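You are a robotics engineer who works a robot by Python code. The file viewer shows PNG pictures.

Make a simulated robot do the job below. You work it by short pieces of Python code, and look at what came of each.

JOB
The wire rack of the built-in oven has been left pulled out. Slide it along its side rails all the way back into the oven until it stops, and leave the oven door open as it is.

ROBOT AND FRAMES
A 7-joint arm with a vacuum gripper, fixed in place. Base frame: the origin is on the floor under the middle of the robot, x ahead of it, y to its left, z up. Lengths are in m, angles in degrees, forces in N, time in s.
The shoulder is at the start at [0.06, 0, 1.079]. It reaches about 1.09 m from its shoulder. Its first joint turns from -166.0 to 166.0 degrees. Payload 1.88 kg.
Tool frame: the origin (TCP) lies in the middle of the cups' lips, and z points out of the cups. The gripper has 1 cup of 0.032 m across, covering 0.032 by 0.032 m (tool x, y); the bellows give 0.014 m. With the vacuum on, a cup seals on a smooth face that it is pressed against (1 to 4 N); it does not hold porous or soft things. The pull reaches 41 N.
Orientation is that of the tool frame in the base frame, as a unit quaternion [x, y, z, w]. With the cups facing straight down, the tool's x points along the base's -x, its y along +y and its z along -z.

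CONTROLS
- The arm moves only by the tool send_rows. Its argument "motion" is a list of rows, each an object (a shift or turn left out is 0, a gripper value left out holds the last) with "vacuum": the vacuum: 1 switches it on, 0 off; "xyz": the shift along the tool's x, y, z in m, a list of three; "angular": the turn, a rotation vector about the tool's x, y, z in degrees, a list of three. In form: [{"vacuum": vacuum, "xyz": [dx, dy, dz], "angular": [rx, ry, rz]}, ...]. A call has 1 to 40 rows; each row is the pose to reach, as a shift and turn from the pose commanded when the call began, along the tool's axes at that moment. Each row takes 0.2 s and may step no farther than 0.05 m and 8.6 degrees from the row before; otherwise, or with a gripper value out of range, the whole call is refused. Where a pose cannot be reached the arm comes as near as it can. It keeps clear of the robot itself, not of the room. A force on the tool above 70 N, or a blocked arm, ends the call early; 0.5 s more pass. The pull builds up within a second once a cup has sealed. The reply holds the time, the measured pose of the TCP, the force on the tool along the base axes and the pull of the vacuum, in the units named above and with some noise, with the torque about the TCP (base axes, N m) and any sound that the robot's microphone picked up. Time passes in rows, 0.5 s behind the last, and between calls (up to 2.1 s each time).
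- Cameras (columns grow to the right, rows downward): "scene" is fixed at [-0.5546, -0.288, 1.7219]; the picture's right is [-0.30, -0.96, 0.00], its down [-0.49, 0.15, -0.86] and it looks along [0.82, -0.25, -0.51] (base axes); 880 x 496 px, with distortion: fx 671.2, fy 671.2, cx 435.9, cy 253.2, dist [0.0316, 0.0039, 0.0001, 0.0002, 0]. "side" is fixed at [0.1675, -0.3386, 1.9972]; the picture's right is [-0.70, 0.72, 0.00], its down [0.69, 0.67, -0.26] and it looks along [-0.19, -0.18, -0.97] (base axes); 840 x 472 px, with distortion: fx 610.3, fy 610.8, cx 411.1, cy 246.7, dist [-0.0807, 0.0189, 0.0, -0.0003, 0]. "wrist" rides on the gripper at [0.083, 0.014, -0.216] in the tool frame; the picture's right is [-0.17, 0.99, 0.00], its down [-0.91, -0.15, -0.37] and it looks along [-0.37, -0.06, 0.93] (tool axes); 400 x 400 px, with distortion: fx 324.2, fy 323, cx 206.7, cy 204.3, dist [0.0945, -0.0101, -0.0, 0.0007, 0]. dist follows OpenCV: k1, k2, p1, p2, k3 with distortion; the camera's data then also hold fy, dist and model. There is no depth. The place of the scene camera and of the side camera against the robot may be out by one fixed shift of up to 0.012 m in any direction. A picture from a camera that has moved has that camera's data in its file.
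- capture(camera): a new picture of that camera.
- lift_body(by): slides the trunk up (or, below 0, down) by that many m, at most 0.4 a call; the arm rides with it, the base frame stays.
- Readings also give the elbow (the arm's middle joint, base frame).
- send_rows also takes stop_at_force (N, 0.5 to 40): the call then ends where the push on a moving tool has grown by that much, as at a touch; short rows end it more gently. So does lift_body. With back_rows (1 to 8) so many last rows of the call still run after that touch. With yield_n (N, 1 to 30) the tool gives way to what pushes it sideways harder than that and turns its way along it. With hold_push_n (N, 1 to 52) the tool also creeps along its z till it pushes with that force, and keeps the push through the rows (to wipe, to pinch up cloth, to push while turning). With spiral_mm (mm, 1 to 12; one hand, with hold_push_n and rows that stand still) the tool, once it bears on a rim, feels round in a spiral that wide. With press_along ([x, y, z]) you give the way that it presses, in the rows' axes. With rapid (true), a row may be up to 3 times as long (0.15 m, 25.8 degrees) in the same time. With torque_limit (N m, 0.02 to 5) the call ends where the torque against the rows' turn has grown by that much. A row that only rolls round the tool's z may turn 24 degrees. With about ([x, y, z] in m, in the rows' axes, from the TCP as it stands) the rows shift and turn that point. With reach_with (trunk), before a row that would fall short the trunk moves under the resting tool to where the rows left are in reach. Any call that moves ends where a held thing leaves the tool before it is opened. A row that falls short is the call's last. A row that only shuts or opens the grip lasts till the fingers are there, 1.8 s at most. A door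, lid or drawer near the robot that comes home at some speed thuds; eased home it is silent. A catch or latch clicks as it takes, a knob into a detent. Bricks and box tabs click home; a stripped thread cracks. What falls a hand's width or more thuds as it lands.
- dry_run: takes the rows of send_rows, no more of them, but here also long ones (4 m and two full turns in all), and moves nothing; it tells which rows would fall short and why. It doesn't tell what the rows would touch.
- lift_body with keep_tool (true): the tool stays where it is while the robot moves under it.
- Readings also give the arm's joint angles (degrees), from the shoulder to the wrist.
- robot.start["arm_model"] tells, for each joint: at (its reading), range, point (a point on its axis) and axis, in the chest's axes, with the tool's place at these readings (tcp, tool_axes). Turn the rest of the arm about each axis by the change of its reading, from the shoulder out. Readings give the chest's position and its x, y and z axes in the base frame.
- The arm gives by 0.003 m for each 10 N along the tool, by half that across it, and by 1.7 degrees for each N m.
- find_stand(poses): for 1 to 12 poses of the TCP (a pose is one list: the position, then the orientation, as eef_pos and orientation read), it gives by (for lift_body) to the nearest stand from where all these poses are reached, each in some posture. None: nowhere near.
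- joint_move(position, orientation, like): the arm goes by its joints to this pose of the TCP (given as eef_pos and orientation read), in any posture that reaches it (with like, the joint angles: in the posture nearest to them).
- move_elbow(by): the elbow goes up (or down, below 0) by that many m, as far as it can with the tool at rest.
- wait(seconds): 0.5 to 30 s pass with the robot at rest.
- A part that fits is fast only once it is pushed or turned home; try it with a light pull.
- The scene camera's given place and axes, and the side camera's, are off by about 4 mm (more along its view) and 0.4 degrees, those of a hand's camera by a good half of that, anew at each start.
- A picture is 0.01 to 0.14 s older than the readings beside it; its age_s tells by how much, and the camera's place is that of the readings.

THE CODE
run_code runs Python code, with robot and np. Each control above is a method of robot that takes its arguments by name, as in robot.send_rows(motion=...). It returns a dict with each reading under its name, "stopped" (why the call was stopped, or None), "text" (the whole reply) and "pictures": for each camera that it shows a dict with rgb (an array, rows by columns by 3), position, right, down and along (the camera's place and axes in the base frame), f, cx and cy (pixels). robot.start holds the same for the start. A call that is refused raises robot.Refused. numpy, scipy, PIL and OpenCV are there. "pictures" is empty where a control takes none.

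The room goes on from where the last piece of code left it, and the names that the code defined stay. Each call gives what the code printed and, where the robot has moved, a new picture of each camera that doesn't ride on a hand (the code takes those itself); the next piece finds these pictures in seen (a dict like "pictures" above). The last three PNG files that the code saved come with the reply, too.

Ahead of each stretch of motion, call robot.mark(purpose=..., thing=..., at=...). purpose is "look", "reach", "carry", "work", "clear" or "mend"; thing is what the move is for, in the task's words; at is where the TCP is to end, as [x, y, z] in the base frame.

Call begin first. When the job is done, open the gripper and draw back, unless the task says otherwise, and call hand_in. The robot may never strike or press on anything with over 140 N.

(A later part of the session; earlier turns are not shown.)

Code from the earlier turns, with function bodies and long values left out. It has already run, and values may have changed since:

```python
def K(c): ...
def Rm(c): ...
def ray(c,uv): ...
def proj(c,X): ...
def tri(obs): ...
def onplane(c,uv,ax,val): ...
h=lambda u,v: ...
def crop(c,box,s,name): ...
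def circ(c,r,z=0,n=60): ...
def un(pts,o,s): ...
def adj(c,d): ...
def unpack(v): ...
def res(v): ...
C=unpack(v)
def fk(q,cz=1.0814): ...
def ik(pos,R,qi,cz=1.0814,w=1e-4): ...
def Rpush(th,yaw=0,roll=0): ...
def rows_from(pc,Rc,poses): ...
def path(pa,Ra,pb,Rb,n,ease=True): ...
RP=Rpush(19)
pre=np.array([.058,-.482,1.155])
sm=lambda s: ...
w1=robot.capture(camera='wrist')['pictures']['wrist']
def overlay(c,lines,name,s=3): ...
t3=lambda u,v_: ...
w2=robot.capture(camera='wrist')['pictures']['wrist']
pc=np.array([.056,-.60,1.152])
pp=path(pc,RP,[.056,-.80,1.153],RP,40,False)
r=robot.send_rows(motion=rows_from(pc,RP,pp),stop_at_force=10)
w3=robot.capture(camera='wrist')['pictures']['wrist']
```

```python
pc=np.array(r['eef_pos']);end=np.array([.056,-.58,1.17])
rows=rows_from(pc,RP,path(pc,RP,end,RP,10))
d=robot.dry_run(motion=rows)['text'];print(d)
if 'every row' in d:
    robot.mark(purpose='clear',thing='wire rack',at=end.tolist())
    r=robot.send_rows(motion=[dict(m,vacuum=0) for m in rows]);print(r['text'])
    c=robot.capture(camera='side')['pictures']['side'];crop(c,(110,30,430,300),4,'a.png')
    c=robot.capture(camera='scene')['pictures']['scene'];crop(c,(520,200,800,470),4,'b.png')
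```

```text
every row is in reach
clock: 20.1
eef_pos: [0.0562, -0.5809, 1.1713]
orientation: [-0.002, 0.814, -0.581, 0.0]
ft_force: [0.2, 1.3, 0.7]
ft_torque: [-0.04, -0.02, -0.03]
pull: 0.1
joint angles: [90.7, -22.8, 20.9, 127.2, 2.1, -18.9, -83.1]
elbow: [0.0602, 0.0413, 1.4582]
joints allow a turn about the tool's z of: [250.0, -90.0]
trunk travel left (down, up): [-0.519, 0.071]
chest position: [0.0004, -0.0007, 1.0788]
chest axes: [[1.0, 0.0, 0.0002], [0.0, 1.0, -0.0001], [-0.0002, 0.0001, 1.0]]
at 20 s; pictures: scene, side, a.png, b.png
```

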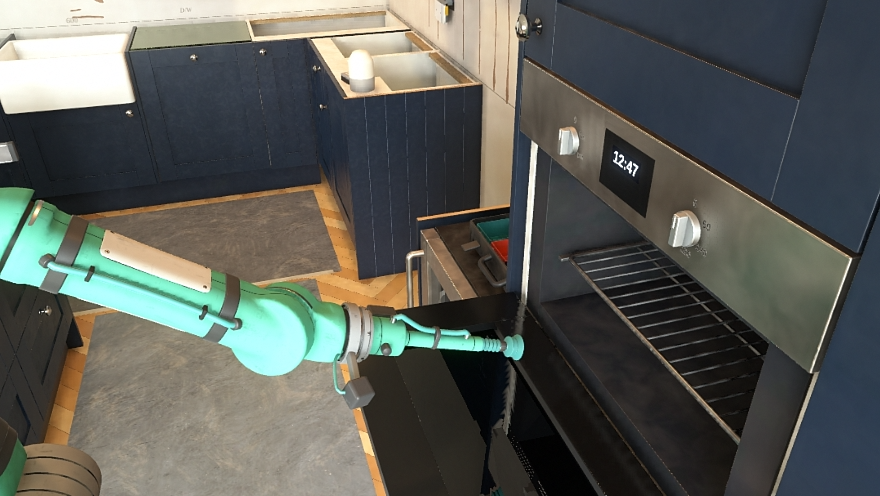

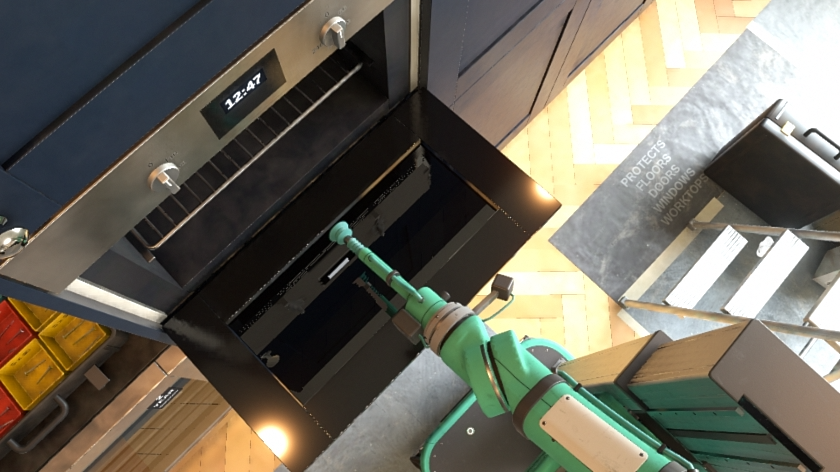

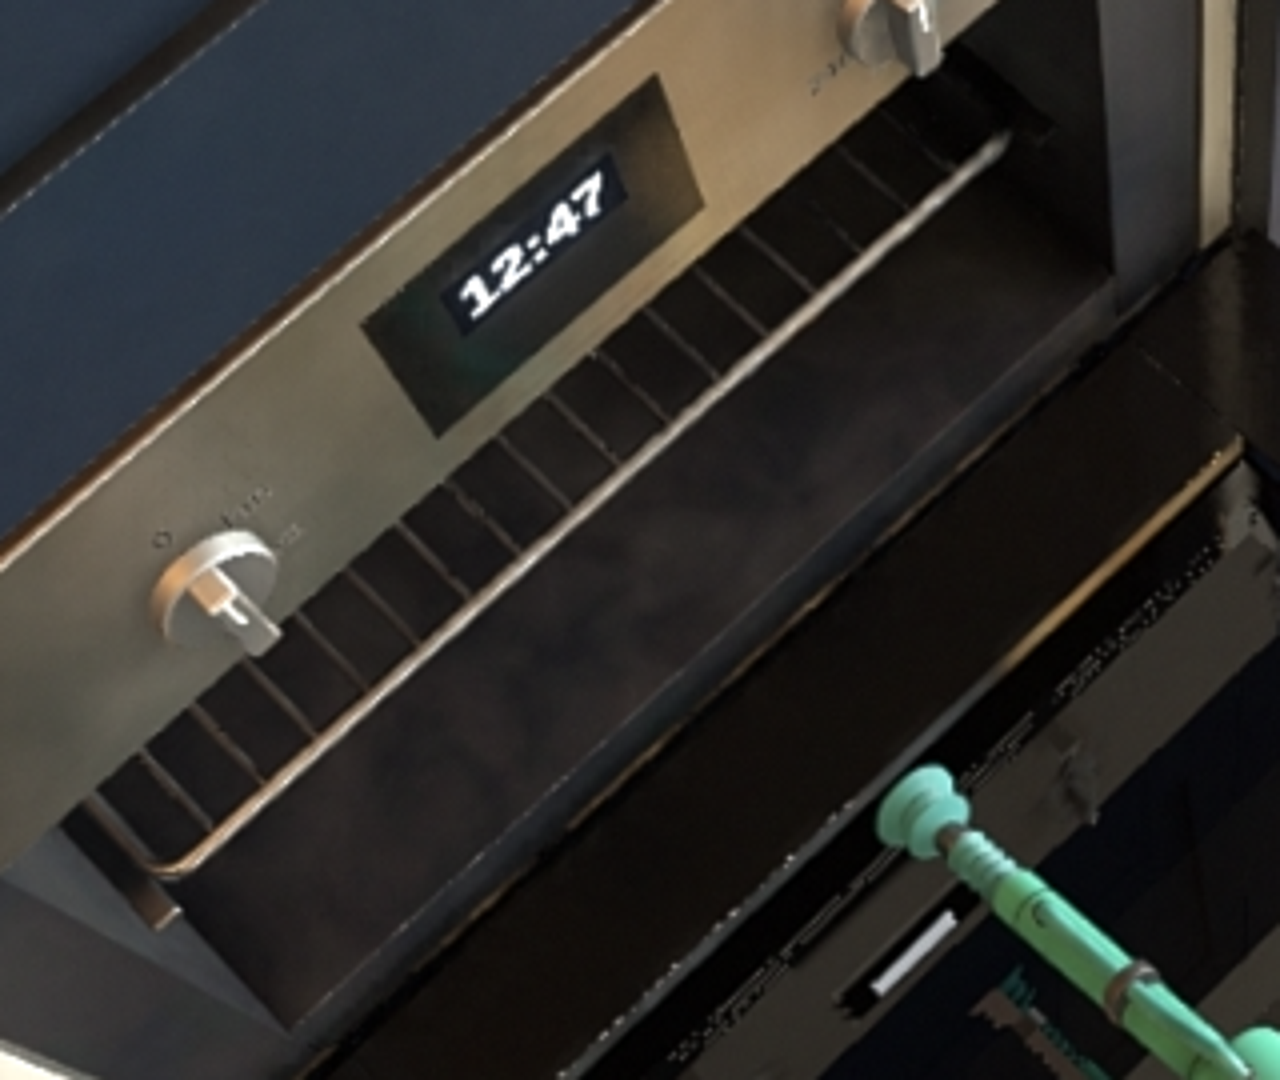

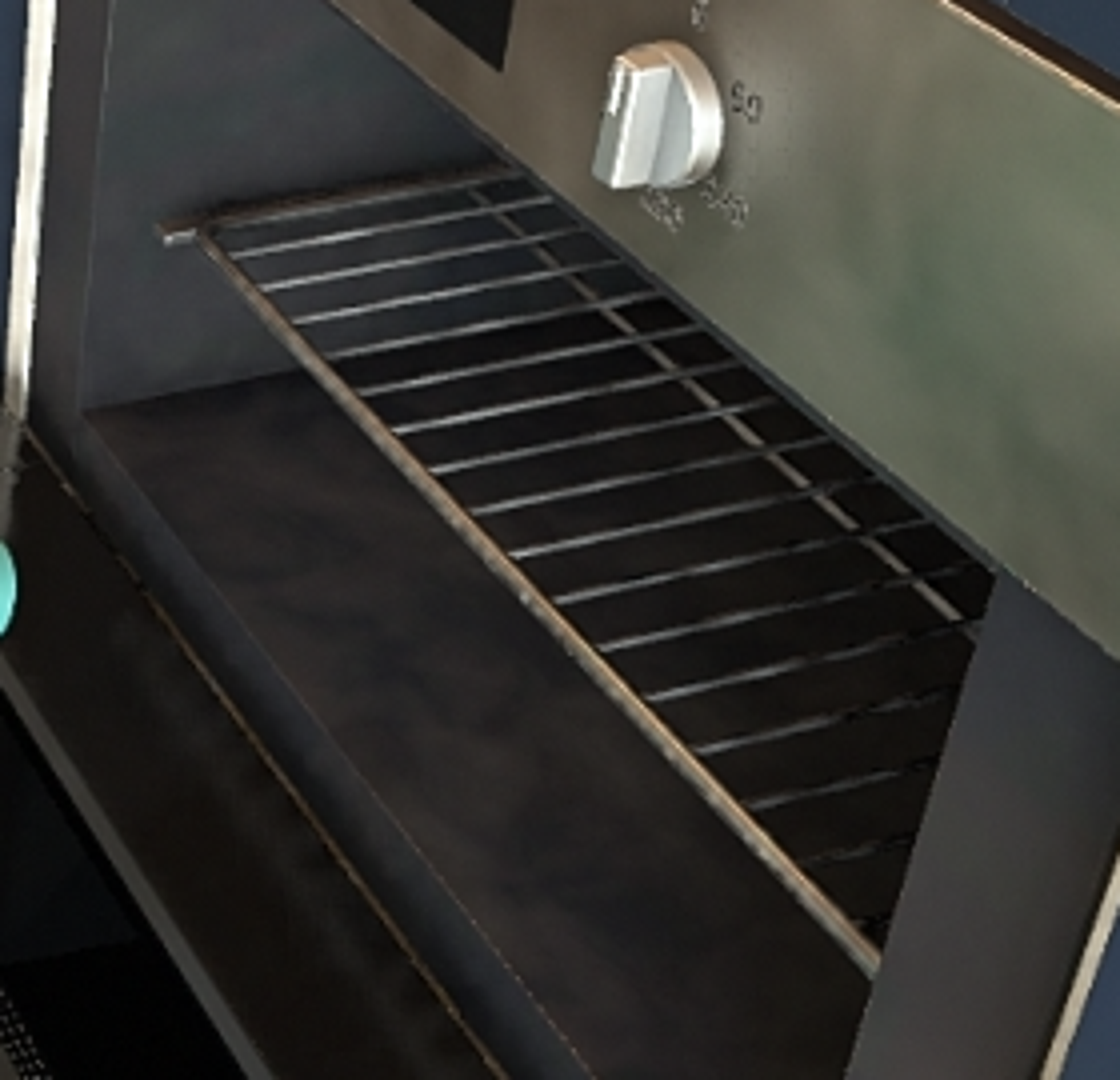

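Request:
hand_in()

```text
Handed in.
```

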